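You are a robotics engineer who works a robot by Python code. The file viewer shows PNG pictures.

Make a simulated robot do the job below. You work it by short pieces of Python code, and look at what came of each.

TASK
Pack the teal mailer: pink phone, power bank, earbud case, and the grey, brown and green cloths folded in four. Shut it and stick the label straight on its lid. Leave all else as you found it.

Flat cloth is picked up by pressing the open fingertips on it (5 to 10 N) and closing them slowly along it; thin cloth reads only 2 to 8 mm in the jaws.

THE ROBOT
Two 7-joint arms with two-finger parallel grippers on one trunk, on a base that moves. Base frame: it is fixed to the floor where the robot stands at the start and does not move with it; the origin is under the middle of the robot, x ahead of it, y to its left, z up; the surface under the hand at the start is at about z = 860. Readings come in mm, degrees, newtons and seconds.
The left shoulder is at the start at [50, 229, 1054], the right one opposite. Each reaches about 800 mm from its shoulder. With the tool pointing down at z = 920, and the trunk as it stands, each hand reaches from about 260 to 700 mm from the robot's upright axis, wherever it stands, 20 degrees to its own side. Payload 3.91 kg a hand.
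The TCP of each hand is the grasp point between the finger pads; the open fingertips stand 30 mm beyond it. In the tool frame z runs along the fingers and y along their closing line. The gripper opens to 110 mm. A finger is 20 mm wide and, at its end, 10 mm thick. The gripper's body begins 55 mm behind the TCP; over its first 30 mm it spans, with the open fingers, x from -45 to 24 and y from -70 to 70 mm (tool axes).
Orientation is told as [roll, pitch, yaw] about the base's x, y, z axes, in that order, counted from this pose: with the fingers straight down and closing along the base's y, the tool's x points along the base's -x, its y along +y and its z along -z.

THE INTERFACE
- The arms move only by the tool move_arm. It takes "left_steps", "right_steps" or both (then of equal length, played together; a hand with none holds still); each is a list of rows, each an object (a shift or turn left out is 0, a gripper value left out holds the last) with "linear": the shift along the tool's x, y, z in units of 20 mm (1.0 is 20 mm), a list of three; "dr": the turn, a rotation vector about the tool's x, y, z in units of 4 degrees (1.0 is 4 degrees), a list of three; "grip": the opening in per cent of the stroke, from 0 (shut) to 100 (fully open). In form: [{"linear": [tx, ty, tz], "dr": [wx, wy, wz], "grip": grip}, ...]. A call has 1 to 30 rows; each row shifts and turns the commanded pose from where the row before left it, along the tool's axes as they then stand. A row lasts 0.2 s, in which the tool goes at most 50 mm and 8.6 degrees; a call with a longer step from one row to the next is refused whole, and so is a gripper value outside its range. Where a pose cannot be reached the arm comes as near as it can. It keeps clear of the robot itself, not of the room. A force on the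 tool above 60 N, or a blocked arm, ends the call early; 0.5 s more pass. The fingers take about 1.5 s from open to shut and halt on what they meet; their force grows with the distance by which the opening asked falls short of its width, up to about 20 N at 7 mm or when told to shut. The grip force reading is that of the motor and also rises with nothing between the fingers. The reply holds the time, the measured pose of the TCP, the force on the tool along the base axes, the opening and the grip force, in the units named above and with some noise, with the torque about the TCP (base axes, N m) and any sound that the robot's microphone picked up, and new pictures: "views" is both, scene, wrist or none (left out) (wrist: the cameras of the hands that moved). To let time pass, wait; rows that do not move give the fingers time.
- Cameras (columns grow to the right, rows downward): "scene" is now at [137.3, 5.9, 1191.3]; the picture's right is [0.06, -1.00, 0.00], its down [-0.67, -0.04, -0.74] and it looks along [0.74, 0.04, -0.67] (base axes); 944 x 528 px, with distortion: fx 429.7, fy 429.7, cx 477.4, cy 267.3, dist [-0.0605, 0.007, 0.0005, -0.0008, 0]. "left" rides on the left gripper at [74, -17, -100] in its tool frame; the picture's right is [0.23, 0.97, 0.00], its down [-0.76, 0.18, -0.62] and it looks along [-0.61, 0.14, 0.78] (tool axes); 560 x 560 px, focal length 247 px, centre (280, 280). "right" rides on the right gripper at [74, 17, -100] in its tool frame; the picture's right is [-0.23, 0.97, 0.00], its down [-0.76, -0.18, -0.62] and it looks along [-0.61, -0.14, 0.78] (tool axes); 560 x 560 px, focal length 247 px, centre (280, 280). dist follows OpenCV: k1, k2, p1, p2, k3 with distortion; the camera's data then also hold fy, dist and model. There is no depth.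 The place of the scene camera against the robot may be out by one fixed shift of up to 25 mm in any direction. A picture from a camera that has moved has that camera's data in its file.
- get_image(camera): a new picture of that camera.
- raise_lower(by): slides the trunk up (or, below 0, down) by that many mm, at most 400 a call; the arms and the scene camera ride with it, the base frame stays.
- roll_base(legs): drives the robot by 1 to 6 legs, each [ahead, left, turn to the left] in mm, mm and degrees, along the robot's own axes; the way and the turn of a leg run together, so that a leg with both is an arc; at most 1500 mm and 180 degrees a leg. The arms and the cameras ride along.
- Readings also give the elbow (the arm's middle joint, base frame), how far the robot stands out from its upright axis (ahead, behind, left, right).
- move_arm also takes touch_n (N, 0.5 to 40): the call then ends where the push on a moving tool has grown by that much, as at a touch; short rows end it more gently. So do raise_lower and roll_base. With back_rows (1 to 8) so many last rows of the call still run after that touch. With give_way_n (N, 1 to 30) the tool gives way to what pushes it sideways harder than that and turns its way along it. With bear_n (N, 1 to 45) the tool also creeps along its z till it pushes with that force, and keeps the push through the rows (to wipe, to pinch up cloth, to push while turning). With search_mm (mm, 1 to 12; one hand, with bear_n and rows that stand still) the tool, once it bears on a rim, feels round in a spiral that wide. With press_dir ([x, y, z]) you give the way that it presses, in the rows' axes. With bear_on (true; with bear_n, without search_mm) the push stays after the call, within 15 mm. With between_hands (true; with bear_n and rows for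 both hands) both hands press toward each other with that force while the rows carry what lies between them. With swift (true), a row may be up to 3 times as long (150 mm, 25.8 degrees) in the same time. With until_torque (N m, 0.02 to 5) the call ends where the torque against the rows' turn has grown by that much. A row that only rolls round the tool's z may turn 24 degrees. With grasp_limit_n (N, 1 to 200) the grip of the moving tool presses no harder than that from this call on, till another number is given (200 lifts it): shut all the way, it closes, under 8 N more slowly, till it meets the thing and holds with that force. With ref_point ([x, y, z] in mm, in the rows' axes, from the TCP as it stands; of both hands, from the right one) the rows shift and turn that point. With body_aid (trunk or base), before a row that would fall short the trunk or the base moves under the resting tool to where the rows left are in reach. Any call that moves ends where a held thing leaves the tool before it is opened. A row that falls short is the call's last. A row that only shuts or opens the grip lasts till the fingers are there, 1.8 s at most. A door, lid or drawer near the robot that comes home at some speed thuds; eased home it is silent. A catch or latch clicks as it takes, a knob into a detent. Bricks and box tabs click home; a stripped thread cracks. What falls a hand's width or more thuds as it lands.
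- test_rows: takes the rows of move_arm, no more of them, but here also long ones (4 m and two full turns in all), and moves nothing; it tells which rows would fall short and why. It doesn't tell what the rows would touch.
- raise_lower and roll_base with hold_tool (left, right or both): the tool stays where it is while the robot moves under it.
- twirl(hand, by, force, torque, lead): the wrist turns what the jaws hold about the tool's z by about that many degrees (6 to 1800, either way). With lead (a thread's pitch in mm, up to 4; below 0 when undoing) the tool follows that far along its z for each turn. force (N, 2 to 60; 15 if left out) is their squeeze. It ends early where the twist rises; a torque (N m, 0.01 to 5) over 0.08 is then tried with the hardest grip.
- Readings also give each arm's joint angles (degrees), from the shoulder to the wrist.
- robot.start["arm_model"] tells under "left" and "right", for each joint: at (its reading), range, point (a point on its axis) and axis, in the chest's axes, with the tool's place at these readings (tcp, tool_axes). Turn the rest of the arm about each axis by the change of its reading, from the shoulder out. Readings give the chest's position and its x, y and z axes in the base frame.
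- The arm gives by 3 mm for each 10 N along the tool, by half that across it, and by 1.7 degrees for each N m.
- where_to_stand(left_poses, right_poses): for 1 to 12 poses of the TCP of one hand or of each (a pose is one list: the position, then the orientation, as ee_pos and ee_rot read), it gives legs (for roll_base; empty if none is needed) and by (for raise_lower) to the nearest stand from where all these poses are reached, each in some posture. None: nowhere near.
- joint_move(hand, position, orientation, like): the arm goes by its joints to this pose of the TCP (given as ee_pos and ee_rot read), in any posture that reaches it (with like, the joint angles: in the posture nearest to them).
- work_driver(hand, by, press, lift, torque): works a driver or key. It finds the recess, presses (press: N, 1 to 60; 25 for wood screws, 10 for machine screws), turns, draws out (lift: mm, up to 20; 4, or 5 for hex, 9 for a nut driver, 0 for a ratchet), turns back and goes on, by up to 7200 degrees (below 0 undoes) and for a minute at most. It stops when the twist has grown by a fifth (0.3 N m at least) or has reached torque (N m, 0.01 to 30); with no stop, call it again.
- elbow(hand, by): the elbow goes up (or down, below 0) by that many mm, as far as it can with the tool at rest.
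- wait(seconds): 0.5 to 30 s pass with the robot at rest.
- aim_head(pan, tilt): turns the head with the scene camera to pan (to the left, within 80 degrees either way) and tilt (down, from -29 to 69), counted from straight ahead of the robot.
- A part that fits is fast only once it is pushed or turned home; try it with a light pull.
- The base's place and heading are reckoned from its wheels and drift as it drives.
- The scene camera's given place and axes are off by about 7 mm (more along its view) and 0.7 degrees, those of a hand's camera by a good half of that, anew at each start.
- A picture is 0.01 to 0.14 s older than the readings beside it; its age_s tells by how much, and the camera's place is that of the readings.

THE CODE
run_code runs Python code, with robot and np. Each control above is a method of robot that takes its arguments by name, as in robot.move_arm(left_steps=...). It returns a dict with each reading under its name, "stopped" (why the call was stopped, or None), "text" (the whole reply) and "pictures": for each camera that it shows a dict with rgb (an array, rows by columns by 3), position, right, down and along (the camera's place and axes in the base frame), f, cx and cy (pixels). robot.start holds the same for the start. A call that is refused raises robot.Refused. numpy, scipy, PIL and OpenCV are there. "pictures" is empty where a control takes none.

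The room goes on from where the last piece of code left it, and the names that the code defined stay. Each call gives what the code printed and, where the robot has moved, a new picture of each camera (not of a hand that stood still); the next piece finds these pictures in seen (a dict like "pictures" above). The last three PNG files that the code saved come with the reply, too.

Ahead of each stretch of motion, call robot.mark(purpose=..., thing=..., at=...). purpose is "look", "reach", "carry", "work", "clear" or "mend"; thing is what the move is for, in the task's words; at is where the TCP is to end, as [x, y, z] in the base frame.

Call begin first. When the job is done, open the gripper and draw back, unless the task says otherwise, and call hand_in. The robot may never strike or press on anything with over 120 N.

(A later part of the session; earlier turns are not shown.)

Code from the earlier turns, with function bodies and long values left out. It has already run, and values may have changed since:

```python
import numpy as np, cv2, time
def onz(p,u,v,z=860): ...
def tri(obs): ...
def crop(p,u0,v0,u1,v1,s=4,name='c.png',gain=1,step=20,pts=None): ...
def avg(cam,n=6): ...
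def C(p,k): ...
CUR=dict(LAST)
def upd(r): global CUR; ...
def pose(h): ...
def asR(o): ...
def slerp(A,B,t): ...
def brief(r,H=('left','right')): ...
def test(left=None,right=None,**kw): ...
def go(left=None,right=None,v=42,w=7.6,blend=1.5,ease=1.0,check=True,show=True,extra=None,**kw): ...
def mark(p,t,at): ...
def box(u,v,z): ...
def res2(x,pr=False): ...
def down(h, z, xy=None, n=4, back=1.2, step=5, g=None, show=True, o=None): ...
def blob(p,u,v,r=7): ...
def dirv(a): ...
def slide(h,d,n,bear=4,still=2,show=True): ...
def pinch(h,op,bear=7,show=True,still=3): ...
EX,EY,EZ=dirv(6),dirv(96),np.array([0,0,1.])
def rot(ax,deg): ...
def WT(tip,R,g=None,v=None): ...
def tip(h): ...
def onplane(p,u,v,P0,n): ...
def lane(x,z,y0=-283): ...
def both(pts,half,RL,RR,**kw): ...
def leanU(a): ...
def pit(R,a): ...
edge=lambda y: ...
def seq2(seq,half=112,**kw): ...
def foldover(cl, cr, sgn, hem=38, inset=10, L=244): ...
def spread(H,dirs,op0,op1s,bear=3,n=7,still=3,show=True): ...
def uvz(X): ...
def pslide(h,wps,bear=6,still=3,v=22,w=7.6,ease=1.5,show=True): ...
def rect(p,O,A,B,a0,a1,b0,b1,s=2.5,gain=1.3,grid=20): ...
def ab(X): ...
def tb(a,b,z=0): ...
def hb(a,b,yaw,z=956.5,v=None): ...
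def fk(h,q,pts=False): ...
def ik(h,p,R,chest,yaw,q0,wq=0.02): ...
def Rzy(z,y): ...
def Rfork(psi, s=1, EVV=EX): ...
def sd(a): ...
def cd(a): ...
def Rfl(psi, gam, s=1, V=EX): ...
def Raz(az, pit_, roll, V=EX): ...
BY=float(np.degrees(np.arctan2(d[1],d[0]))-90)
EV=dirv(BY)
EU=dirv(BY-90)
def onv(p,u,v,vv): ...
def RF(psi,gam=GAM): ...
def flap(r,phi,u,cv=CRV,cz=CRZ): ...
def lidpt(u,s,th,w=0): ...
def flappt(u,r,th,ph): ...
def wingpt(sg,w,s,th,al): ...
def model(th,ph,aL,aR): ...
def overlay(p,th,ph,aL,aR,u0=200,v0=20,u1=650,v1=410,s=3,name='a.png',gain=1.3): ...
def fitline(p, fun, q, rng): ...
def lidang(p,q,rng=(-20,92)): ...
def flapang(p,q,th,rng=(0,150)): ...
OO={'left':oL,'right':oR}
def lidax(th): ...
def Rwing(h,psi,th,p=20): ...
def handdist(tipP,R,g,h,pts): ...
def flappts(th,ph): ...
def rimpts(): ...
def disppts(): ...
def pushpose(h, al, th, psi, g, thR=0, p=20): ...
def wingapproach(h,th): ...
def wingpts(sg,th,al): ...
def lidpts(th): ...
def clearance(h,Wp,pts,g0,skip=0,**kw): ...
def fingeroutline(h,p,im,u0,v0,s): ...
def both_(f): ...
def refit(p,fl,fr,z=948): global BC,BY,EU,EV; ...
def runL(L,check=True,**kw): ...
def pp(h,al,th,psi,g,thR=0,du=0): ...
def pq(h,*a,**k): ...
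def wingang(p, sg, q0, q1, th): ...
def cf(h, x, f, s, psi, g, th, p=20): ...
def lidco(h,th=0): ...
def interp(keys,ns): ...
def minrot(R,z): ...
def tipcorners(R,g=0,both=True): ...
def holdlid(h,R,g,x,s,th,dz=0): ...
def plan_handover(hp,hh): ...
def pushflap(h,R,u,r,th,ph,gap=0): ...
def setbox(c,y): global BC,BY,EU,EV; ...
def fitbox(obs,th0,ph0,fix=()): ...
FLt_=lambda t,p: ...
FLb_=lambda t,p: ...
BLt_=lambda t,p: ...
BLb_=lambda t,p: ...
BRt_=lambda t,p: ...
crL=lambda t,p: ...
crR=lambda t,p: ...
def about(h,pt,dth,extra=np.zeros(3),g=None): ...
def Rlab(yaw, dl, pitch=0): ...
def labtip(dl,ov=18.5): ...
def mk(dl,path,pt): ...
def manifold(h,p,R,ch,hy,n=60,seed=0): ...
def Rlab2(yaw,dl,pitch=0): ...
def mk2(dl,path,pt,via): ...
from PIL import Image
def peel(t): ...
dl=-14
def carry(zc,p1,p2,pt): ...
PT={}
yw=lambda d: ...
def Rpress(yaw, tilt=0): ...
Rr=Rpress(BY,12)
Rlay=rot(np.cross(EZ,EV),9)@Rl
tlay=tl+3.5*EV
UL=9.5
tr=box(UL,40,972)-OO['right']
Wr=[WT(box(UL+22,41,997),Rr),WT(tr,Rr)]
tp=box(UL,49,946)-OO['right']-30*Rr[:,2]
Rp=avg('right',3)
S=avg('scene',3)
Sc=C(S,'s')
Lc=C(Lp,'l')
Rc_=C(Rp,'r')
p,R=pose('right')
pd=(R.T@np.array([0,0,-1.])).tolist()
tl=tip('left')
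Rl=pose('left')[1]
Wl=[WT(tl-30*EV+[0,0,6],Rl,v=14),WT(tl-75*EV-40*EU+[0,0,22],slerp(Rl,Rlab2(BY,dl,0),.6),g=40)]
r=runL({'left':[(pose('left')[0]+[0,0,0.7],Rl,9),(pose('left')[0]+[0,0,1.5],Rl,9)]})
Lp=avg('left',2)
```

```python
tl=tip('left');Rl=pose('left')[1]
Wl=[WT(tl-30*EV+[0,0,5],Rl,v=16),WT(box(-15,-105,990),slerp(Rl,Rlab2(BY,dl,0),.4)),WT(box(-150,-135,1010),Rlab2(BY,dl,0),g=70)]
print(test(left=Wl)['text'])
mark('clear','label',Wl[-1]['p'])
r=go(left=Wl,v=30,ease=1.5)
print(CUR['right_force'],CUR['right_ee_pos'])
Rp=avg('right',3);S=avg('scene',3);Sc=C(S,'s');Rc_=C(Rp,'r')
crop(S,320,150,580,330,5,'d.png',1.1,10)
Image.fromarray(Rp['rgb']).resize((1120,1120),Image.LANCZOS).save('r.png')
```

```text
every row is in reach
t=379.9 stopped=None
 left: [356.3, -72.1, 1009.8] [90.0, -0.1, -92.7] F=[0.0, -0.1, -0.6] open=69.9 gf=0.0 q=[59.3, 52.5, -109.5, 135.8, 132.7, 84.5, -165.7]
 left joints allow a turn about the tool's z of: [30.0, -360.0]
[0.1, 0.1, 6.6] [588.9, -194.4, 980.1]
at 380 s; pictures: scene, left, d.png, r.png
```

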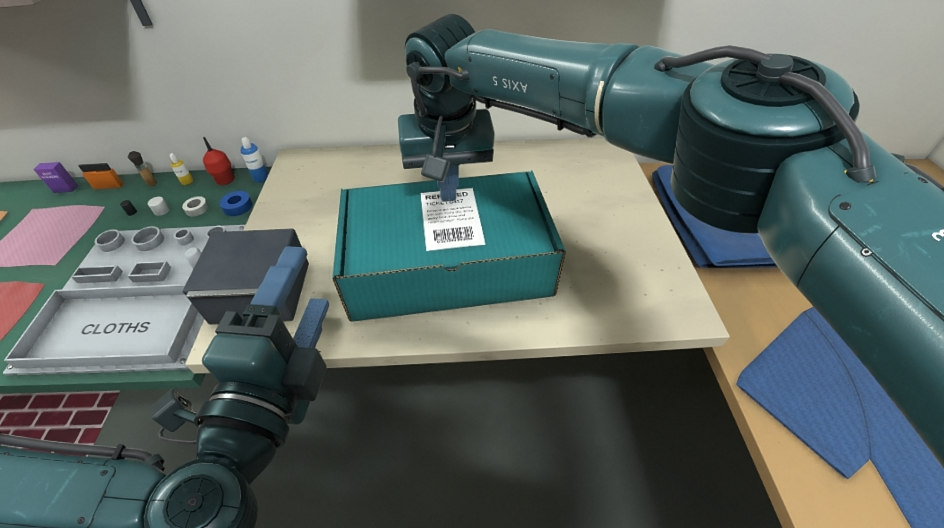

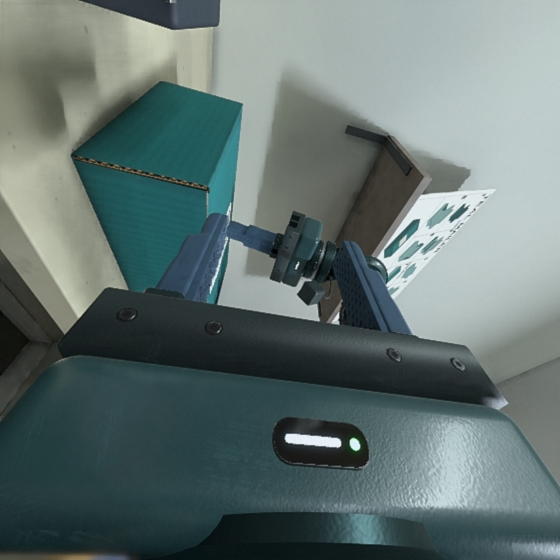

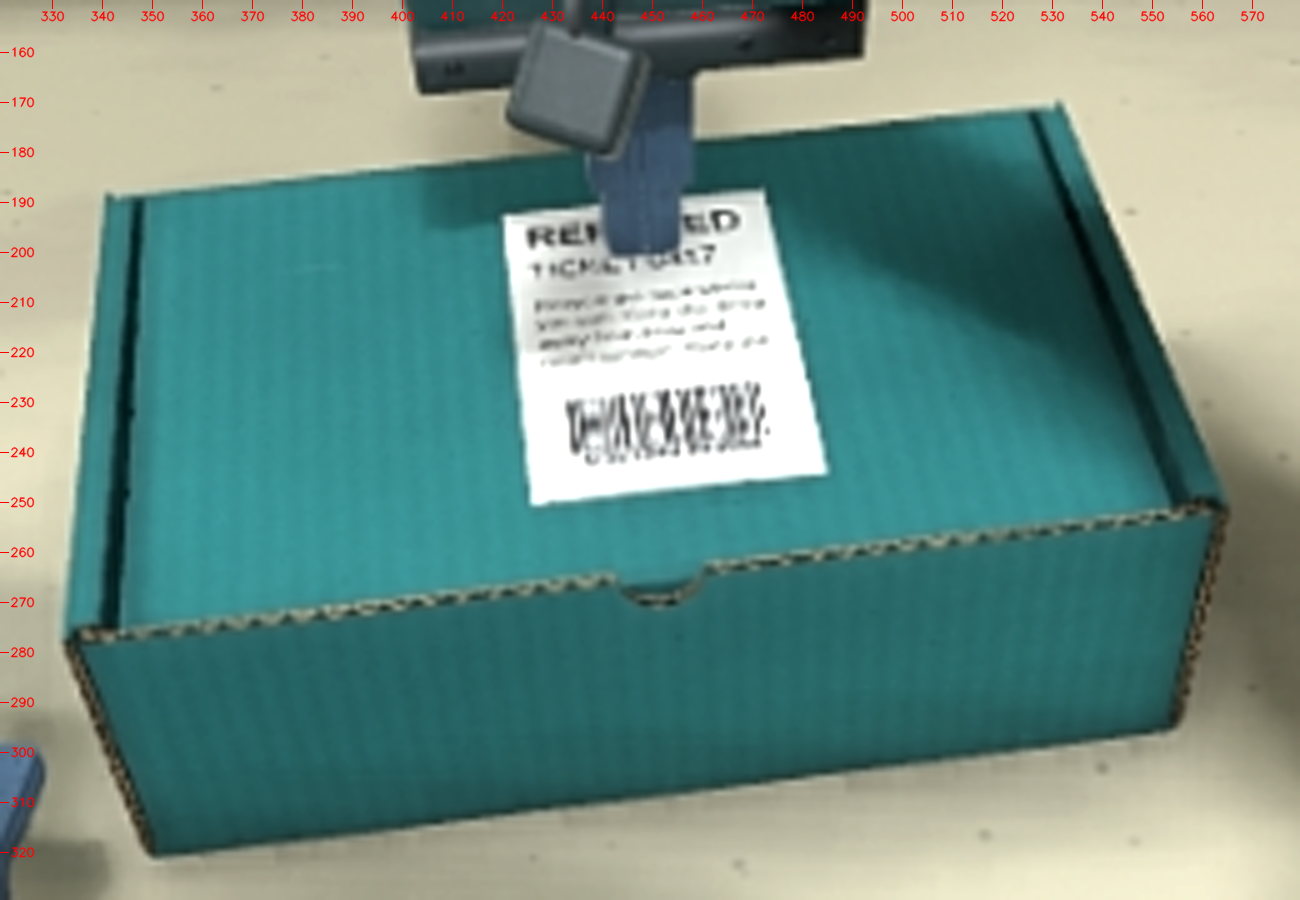

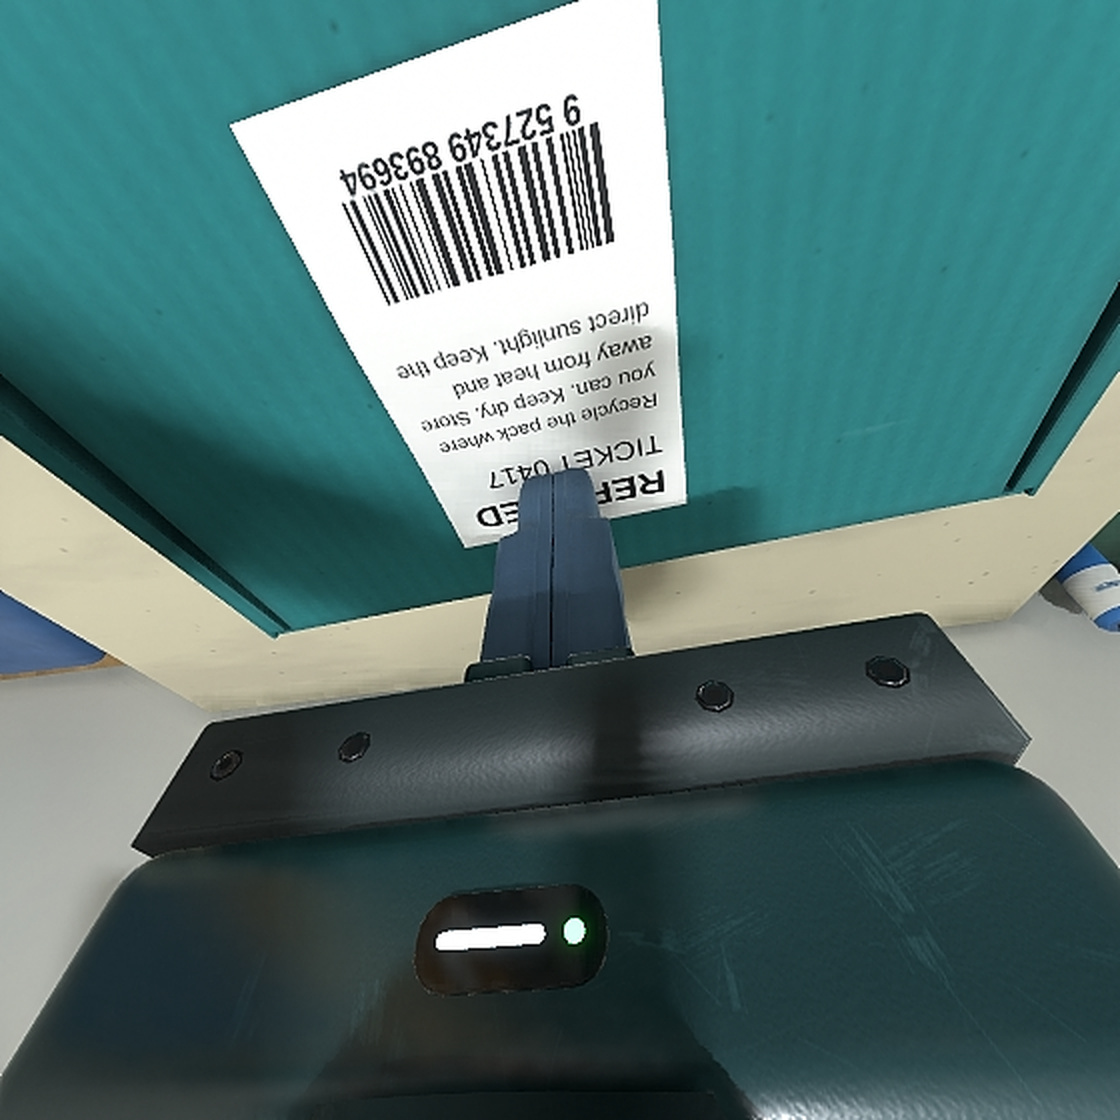

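```python
def wipe(d,n,bear=6,still=0,g=None):
    p,R=pose('right');d=np.array(d,float);ww=np.sin(np.pi*(np.arange(n)+.5)/n)**.5;ww/=ww.sum()
    rows=[{'linear':[0,0,0]}]*still+[{'linear':(R.T@d*k/20).tolist()} for k in ww]
    t=robot.test_rows(right_steps=rows)['text'];assert t.startswith('every'),t
    r=upd(robot.move_arm(right_steps=rows,bear_n=bear,press_dir=(R.T@np.array([0,0,-1.])).tolist()));brief(r,['right']);print(uvz(tip('right')+OO['right']));return r
d=-36*EV+[0,0,-1.1]
mark('work','label',pose('right')[0]+d)
r=wipe(d,7)
S=avg('scene',3);Sc=C(S,'s')
crop(S,320,150,580,330,5,'d.png',1.1,10)
```

```text
t=381.6 stopped=None
 right: [555.0, -201.4, 978.7] [0.2, -12.1, 11.6] F=[3.5, 1.3, 6.2] open=0.0 gf=0.1 q=[92.9, 3.5, -104.8, 57.7, -88.8, 71.0, -130.7]
 right joints allow a turn about the tool's z of: [300.0, -40.0]
[  9.2  10.9 951.3]
at 382 s; pictures: scene, right, d.png
```

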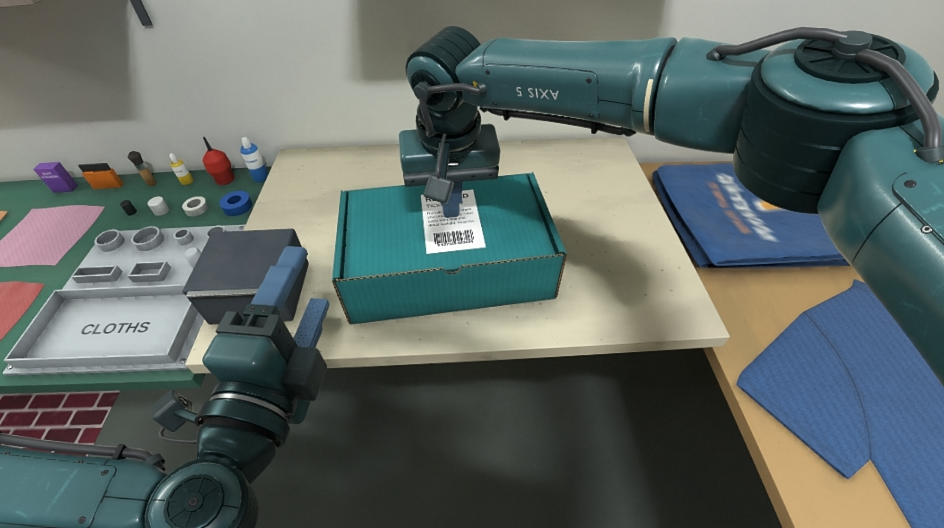

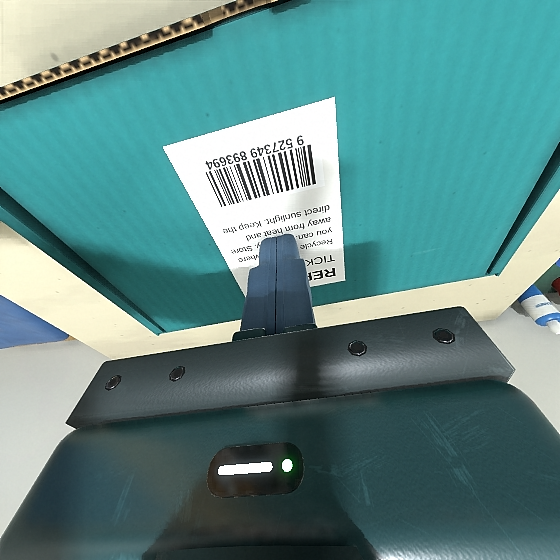

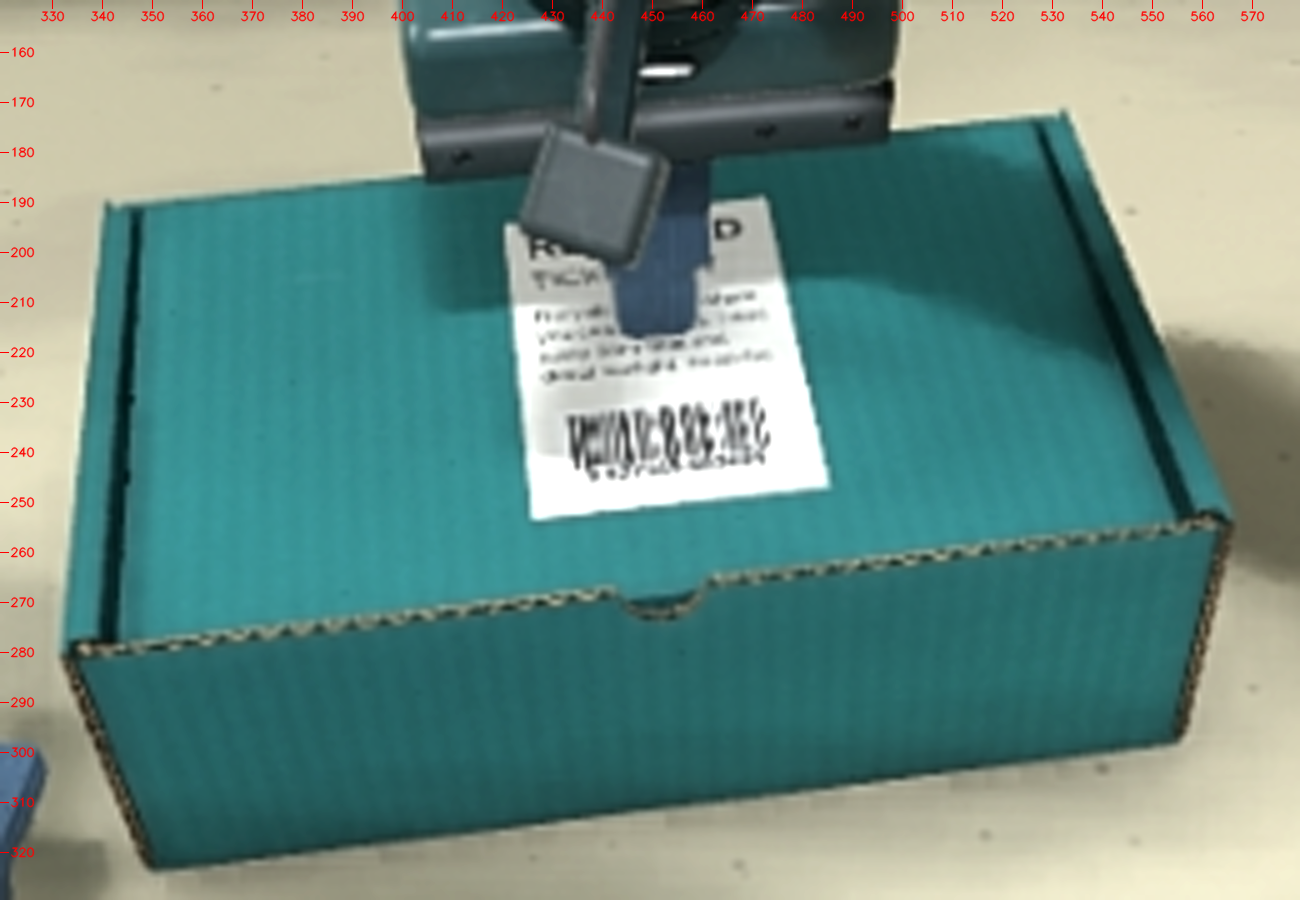

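```python
refit(Sc,(332.0,279.5),(566.2,252.7),z=950)
def hold(n,bear):
    p,R=pose('right')
    r=upd(robot.move_arm(right_steps=[{'linear':[0,0,0]}]*n,bear_n=bear,press_dir=(R.T@np.array([0,0,-1.])).tolist()));brief(r,['right']);print(uvz(tip('right')+OO['right']));return r
d=-47*EV+[0,0,-1.6]
mark('work','label',pose('right')[0]+d)
r=hold(3,9)
r=wipe(d,8,bear=4,still=1)
r=hold(4,9)
S=avg('scene',3);Sc=C(S,'s');Rp=avg('right',3);Rc_=C(Rp,'r')
crop(S,320,150,580,330,5,'d.png',1.1,10)
Image.fromarray(Rp['rgb']).resize((1120,1120),Image.LANCZOS).save('r.png')
```

```text
box 11.54 [ 544.9 -194.4    0. ] 287.8
t=382.4 stopped=None
 right: [555.0, -201.4, 978.7] [0.2, -12.1, 11.6] F=[3.9, 1.0, 8.8] open=0.0 gf=0.0 q=[92.8, 3.5, -104.8, 57.7, -88.9, 71.0, -130.7]
 right joints allow a turn about the tool's z of: [300.0, -40.0]
[  9.2  15.8 951.3]
t=384.6 stopped=None
 right: [508.4, -210.9, 977.1] [0.3, -12.0, 11.2] F=[2.9, 1.3, 4.2] open=0.0 gf=0.0 q=[95.1, 9.7, -106.1, 74.6, -91.5, 70.4, -119.3]
 right joints allow a turn about the tool's z of: [290.0, -50.0]
[  9.2 -31.8 949.7]
t=385.5 stopped=None
 right: [507.9, -211.0, 977.0] [0.3, -12.1, 11.2] F=[2.0, 0.2, 9.8] open=0.0 gf=0.2 q=[95.1, 9.7, -106.1, 74.7, -91.6, 70.3, -119.2]
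 right joints allow a turn about the tool's z of: [290.0, -50.0]
[  9.2 -32.3 949.6]
at 386 s; pictures: scene, right, d.png, r.png
```

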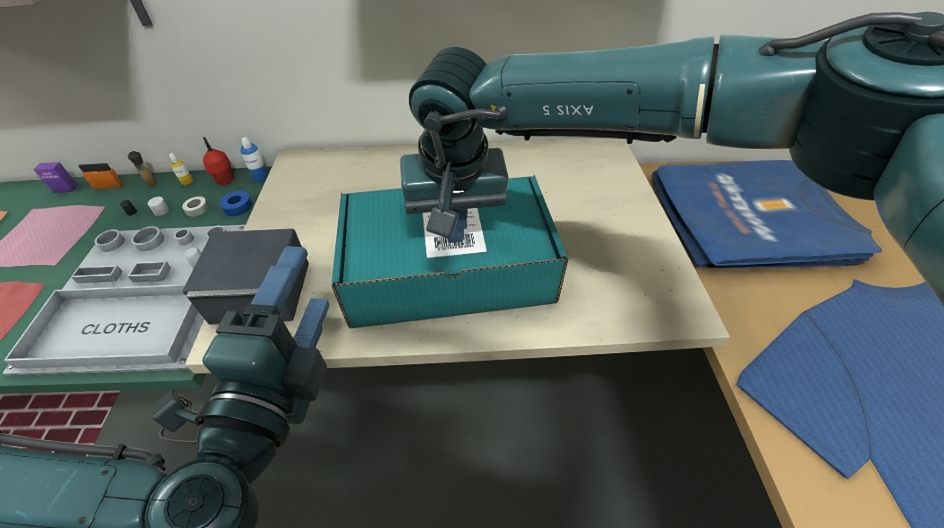

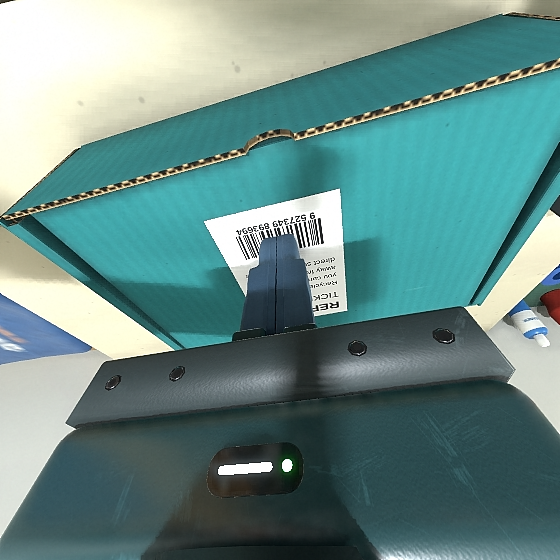

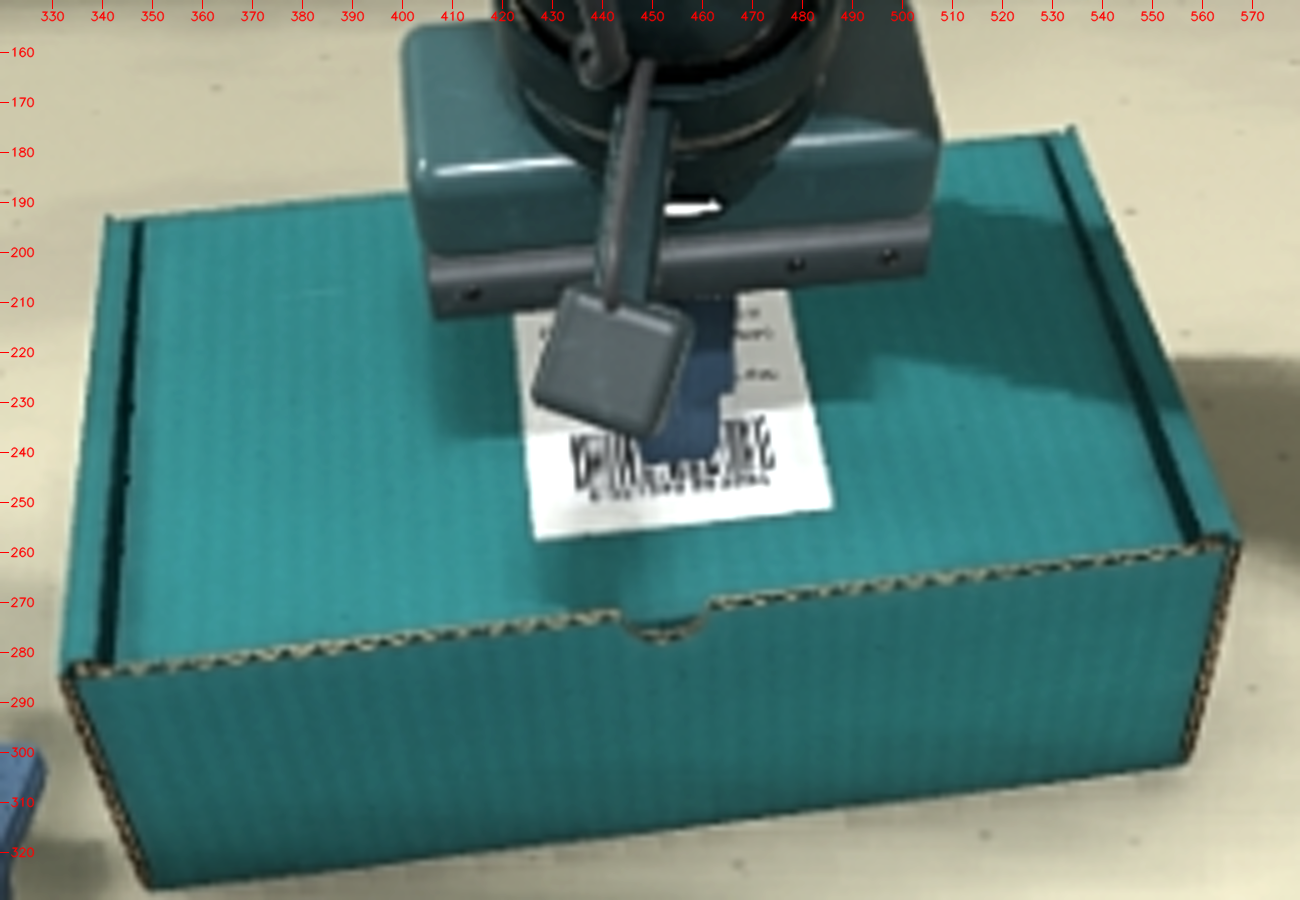

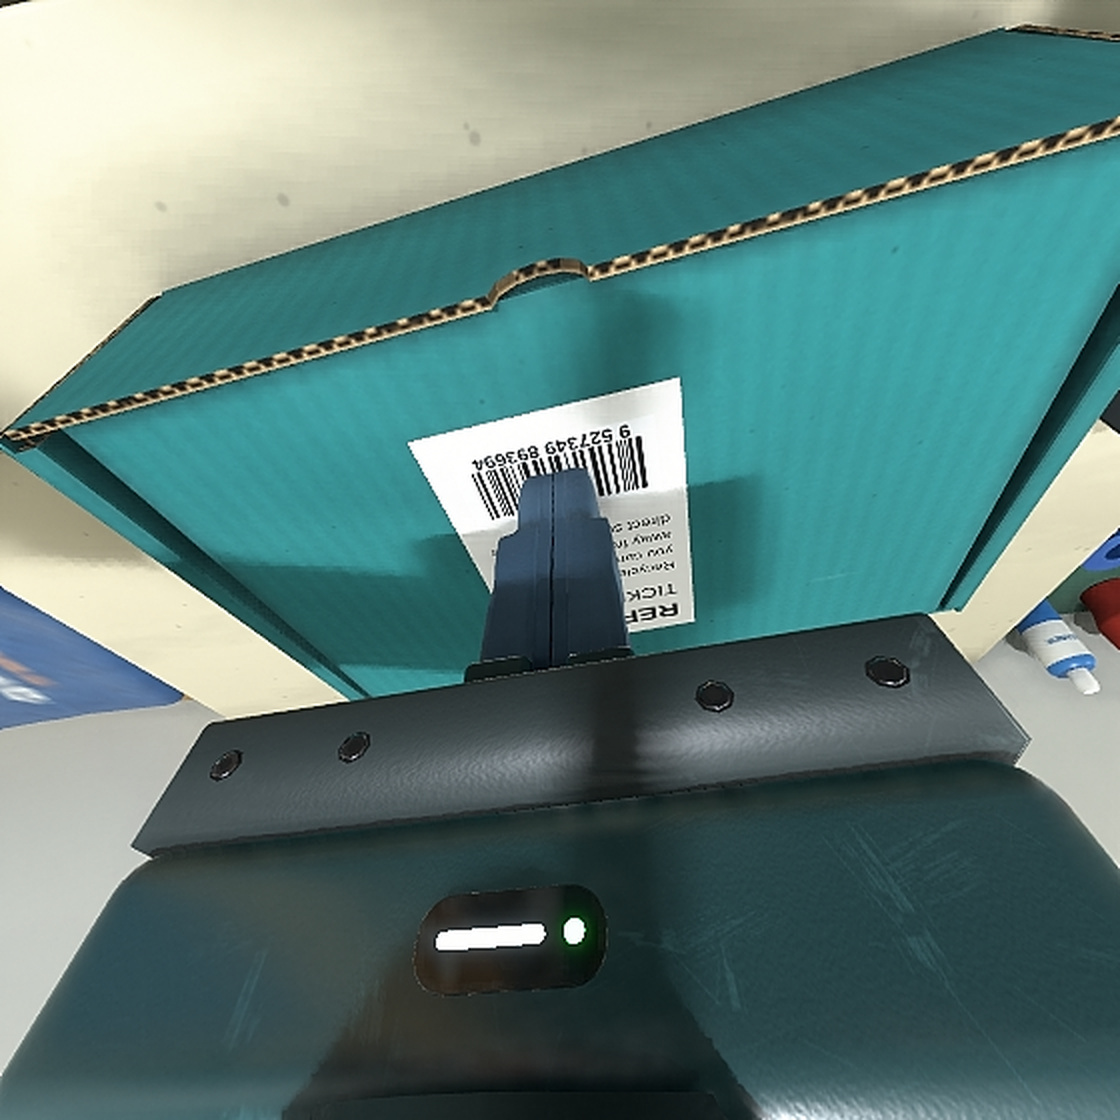

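```python
refit(Sc,(331.6,284.3),(567.8,257.0),z=950)
print('label near corners',uvz(onz(Sc,426.3,257.5,947.5)),uvz(onz(Sc,486.2,250.8,947.5)))
t0=tip('right');Rr=pose('right')[1];Rr=Rpress(BY,12)
s0=box(8.8,-38,t0[2]+OO['right'][2])-OO['right'];print(uvz(t0+OO['right']),uvz(s0+OO['right']))
mark('work','label',s0+86*EV-30*Rr[:,2])
p0=pose('right')[0];ps=s0-30*Rr[:,2]
L=[(p0+[0,0,3],Rr,None),((p0+ps)/2+[0,0,5],Rr,46),(ps+[0,0,4.5],Rr,46),(ps+[0,0,3],Rr,46),(ps+[0,0,1.5],Rr,46)]
r=runL({'right':L})
Rp=avg('right',2);Rc_=C(Rp,'r')
Image.fromarray(Rp['rgb']).resize((1120,1120),Image.LANCZOS).save('r.png')
```

```text
box 11.54 [ 537.5 -195.9    0. ] 287.9
label near corners [-30.1 -57.5 947.5] [ 45.7 -57.5 947.5]
[  9.2 -24.8 949.6] [  8.8 -38.  949.6]
t=386.8 stopped=None
 right: [494.4, -213.0, 976.5] [-0.2, -12.0, 11.8] F=[1.0, -0.7, 5.6] open=45.2 gf=0.0 q=[95.7, 10.8, -106.5, 78.8, -92.4, 70.5, -116.6]
 right joints allow a turn about the tool's z of: [290.0, -50.0]
at 387 s; pictures: scene, right, r.png
```

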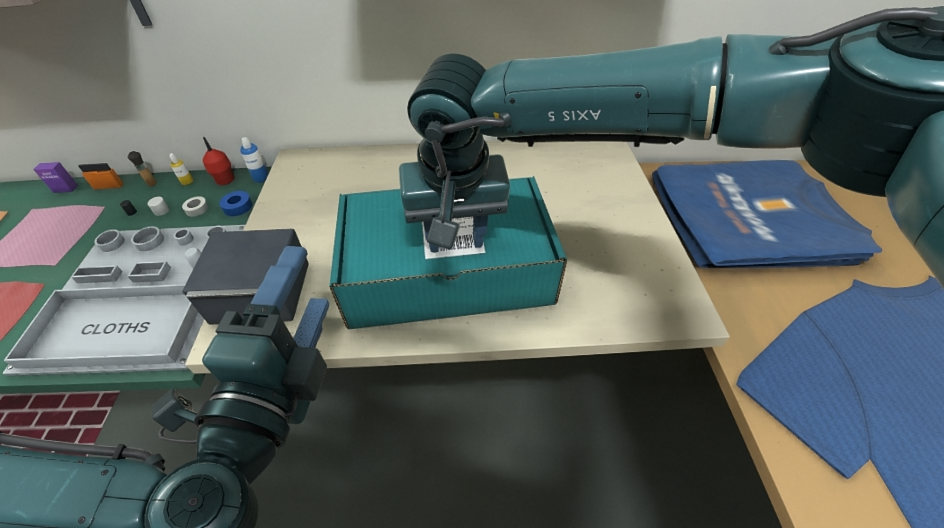

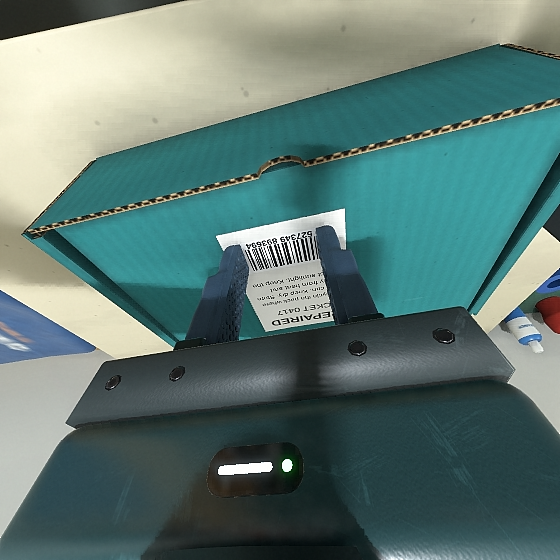

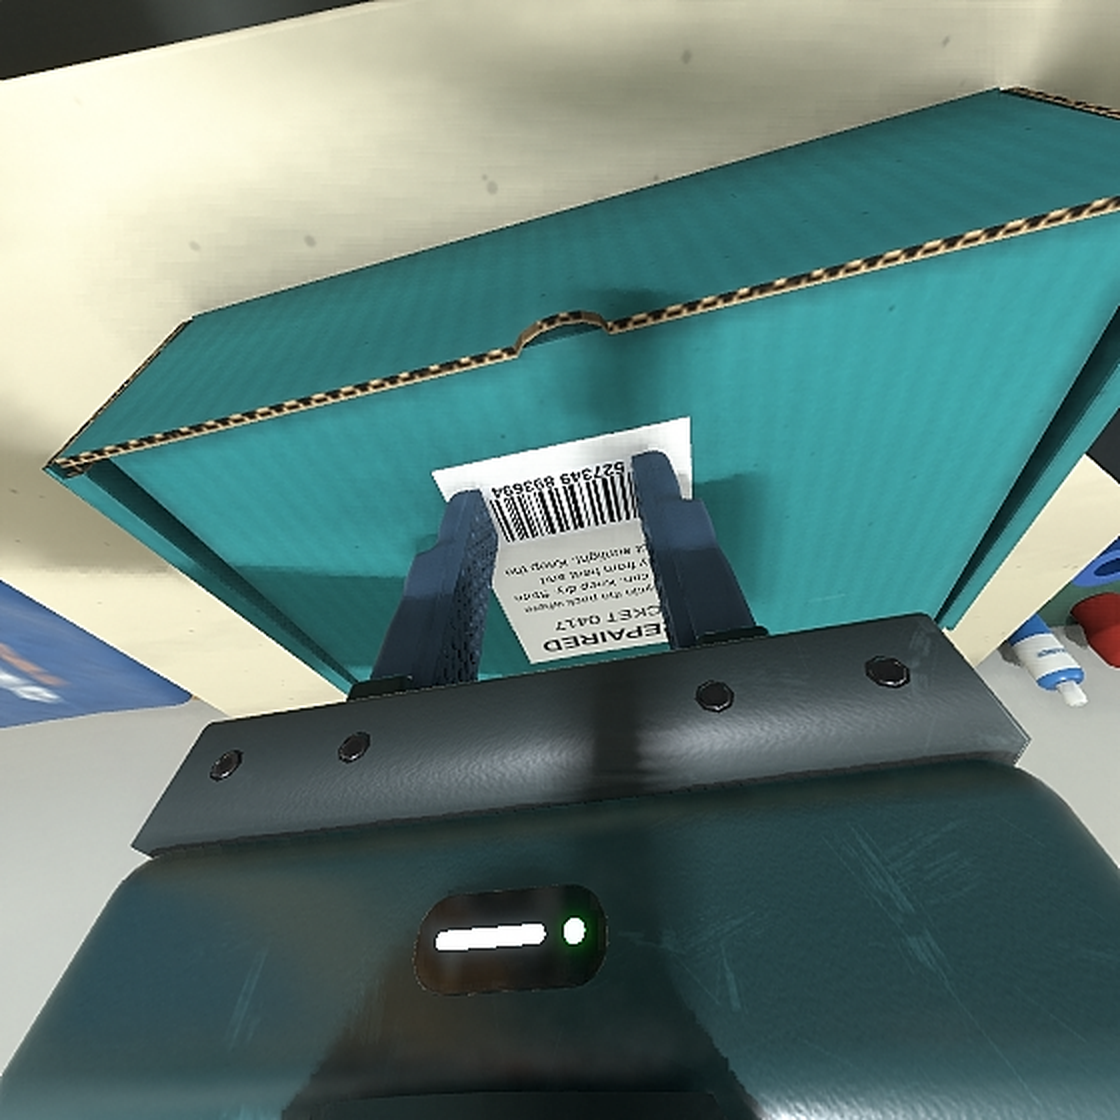

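```python
d=90*EV+[0,0,3.0]
mark('work','label',pose('right')[0]+d)
r=wipe(d,12,bear=4,still=1)
r=hold(4,9)
S=avg('scene',3);Sc=C(S,'s');Rp=avg('right',3);Rc_=C(Rp,'r')
crop(S,320,150,580,330,5,'d.png',1.1,10)
Image.fromarray(Rp['rgb']).resize((1120,1120),Image.LANCZOS).save('r.png')
```

```text
t=389.8 stopped=None
 right: [581.6, -194.2, 977.9] [-0.3, -11.5, 11.9] F=[-3.0, -0.3, 5.0] open=45.5 gf=0.2 q=[90.5, -2.9, -103.2, 42.6, -87.6, 72.8, -139.7]
 right joints allow a turn about the tool's z of: [310.0, -30.0]
[  7.7  50.4 950.4]
t=390.8 stopped=None
 right: [581.8, -194.2, 977.9] [-0.3, -11.6, 11.9] F=[-5.1, -0.9, 9.7] open=45.5 gf=0.0 q=[90.4, -3.1, -103.2, 42.2, -87.6, 72.7, -139.9]
 right joints allow a turn about the tool's z of: [310.0, -30.0]
[  7.8  50.7 950.4]
at 391 s; pictures: scene, right, d.png, r.png
```

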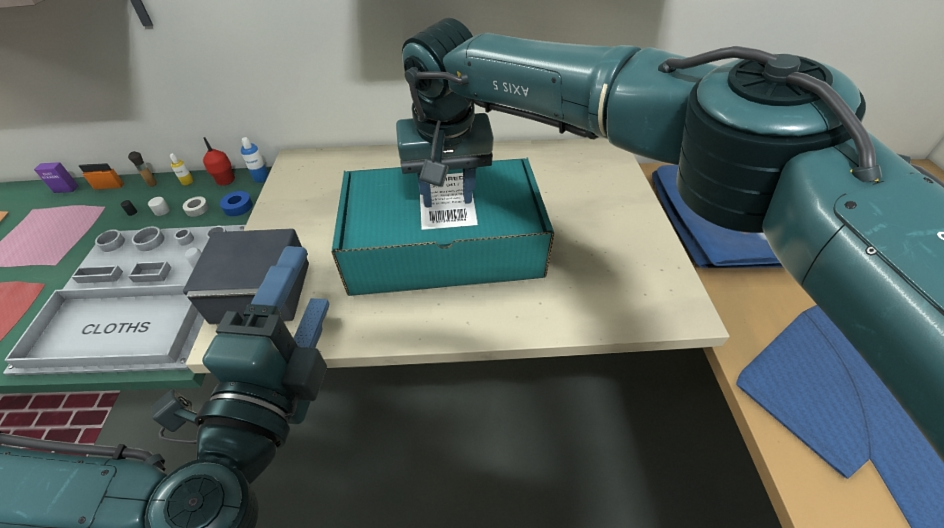

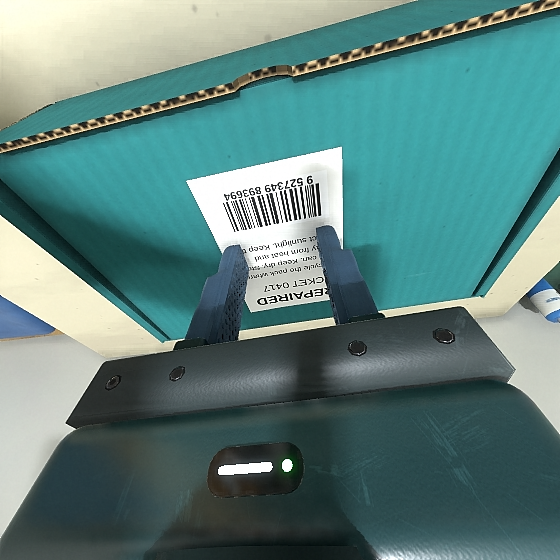

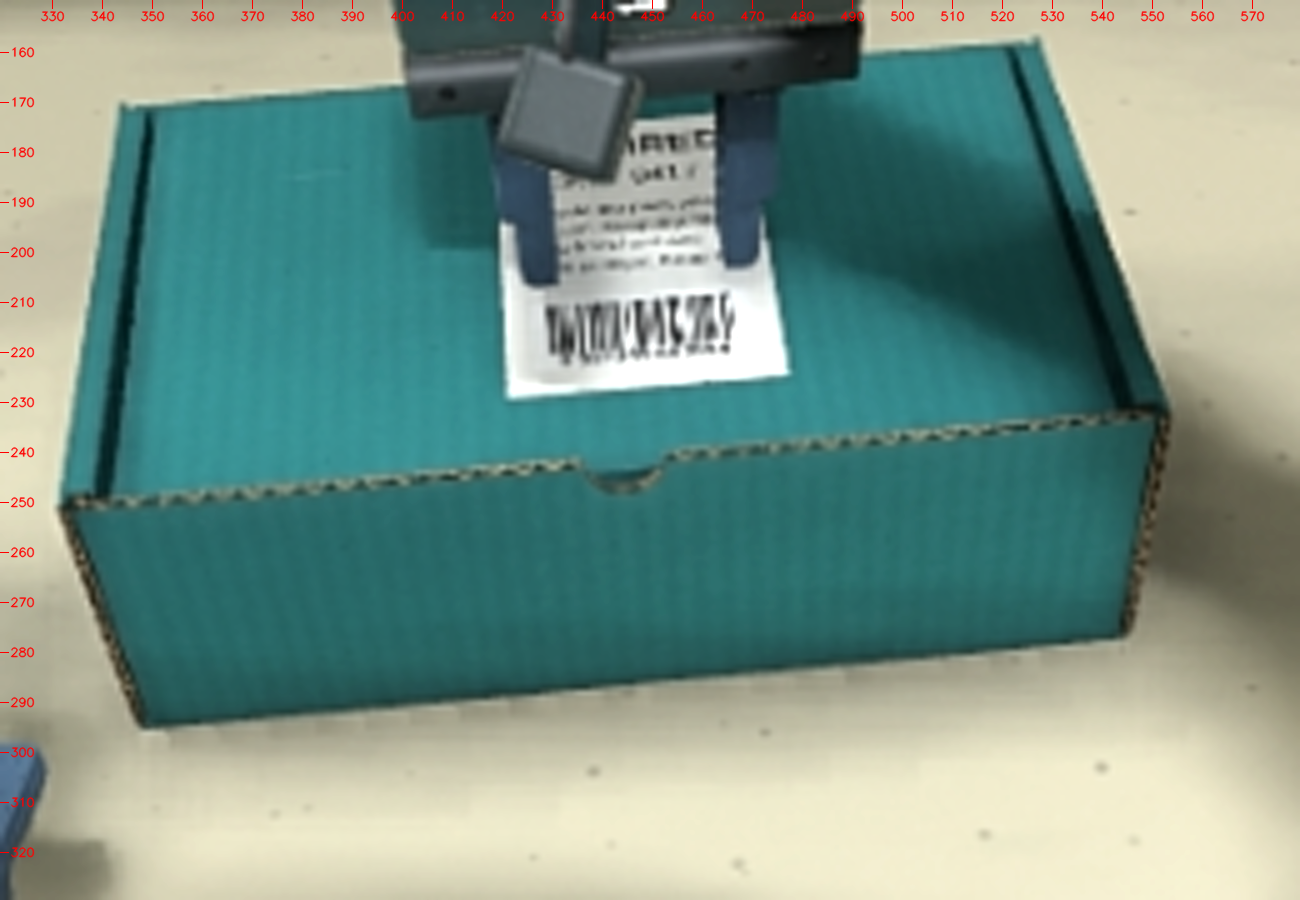

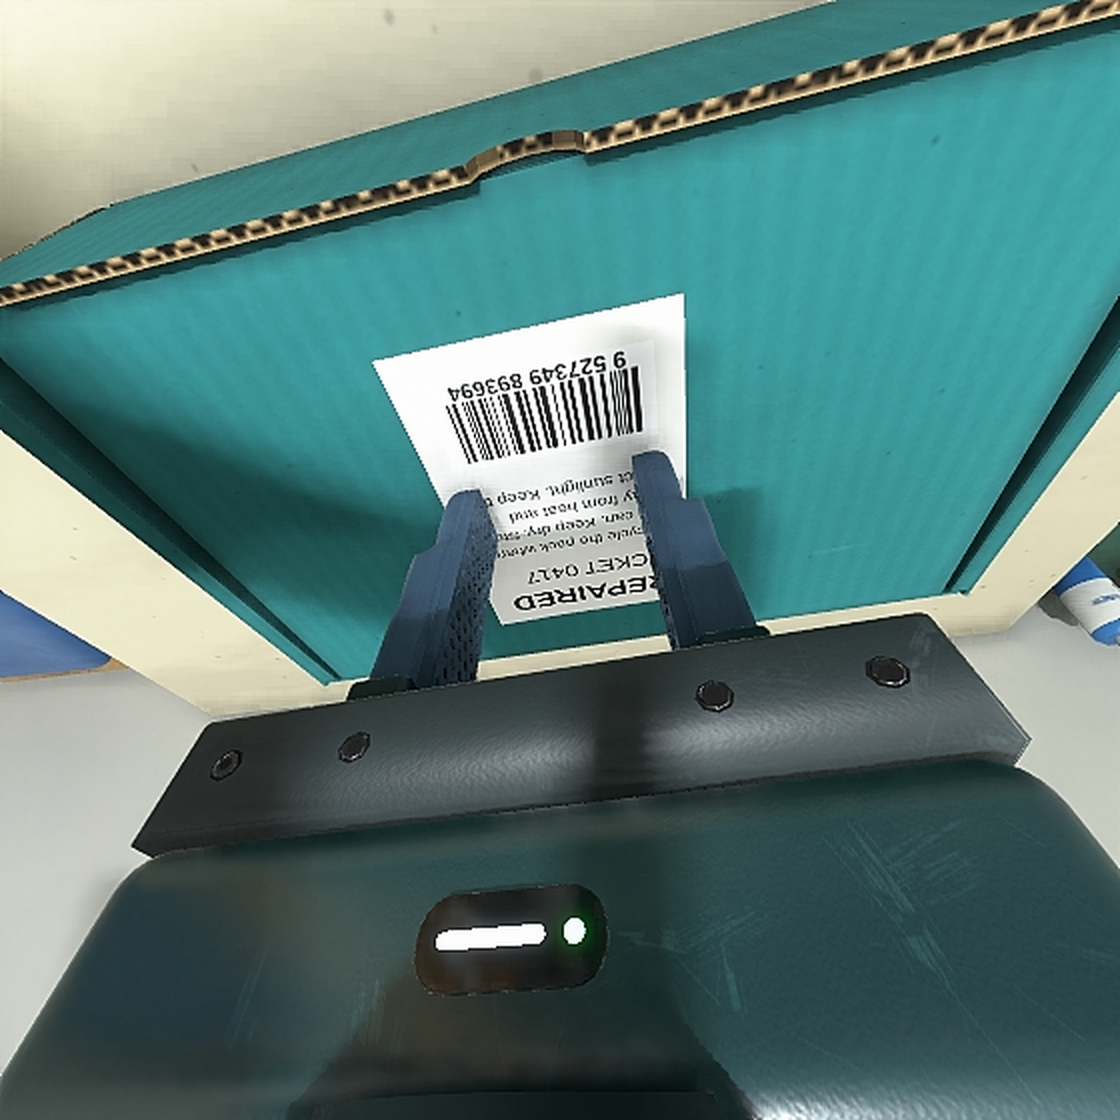

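```python
refit(Sc,(331.6,250.3),(553.5,231.0),z=950)
print('label near corners',uvz(onz(Sc,421,229.3,947.5)),uvz(onz(Sc,477.8,224.2,947.5)),'tip',uvz(tip('right')+OO['right']))
print([np.round(ab(box(u,v,858))[:2]) for u,v in ((-144,-86),(144,-86),(144,86),(-144,86))])
print('table back', np.round(ab(onz(Sc,279,150,858))),np.round(ab(onz(Sc,625,139,858))))
for t in (18,24,30):
    Rt=Rpress(BY,t);e=box(8,50,950.5+10*sd(t))-OO['right']
    Wr=[WT(tip('right')+[0,0,13],slerp(pose('right')[1],Rt,.15)),WT(e+[0,0,14],Rt),WT(e-[0,0,4],Rt)]
    print(t,test(right=Wr)['text'][:200])
```

```text
box 9.78 [ 588.8 -183.7    0. ] 287.6
label near corners [-29.7 -58.5 947.5] [ 46.6 -57.9 947.5] tip [  9.6  -1.7 950.4]
[array([ 101., -198.]), array([ 120., -486.]), array([ 291., -474.]), array([ 272., -187.])]
table back [490.  -1. 858.] [ 489. -718.  858.]
18 every row is in reach
24 every row is in reach
30 every row is in reach
at 391 s; pictures: scene
```

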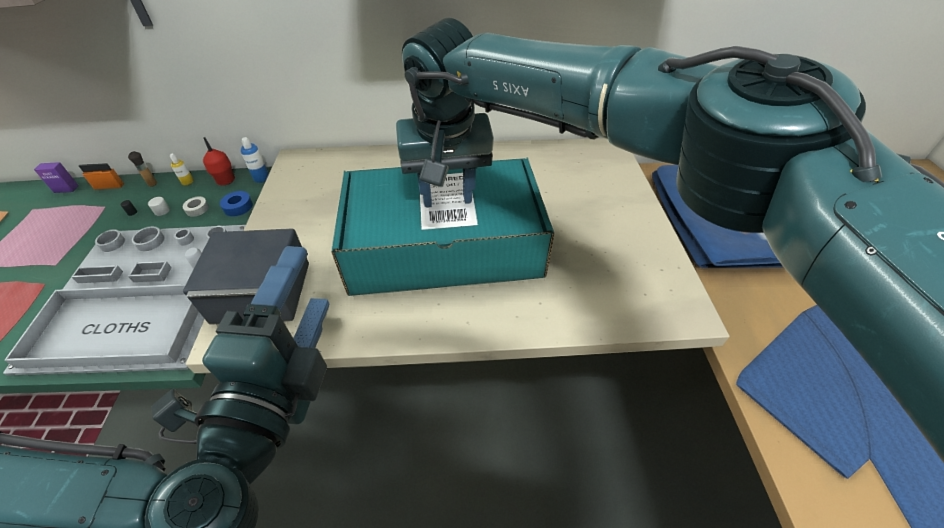

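```python
Rt=Rpress(BY,24);e=box(8.3,50,950.5+10*sd(24))-OO['right']
Wr=[WT(tip('right')+[0,0,14]+3*EV,slerp(pose('right')[1],Rt,.12)),WT(e+[0,0,15]-8*EV,slerp(pose('right')[1],Rt,.9)),WT(e+[0,0,7],Rt)]
mark('work','label',e-30*Rt[:,2])
r=go(right=Wr,v=14,w=4,ease=1)
print(uvz(tip('right')+OO['right']))
r=hold(7,9)
S=avg('scene',3);Sc=C(S,'s');Rp=avg('right',3);Rc_=C(Rp,'r')
crop(S,320,130,580,310,5,'d.png',1.1,10)
Image.fromarray(Rp['rgb']).resize((1120,1120),Image.LANCZOS).save('r.png')
```

```text
t=392.5 stopped=None
 right: [627.7, -185.8, 982.9] [-0.1, -24.0, 9.5] F=[0.6, 0.3, -0.2] open=45.5 gf=0.1 q=[90.0, -5.3, -105.5, 37.7, -94.3, 62.4, -136.4]
 right joints allow a turn about the tool's z of: [310.0, -30.0]
[  9.3  51.1 957.4]
t=394.0 stopped=None
 right: [627.5, -185.9, 980.4] [-0.3, -24.4, 9.6] F=[-0.3, 0.0, 8.4] open=45.5 gf=0.1 q=[89.7, -5.5, -105.7, 37.4, -94.6, 62.0, -136.3]
 right joints allow a turn about the tool's z of: [310.0, -30.0]
[  9.4  51.1 955. ]
at 394 s; pictures: scene, right, d.png, r.png
```

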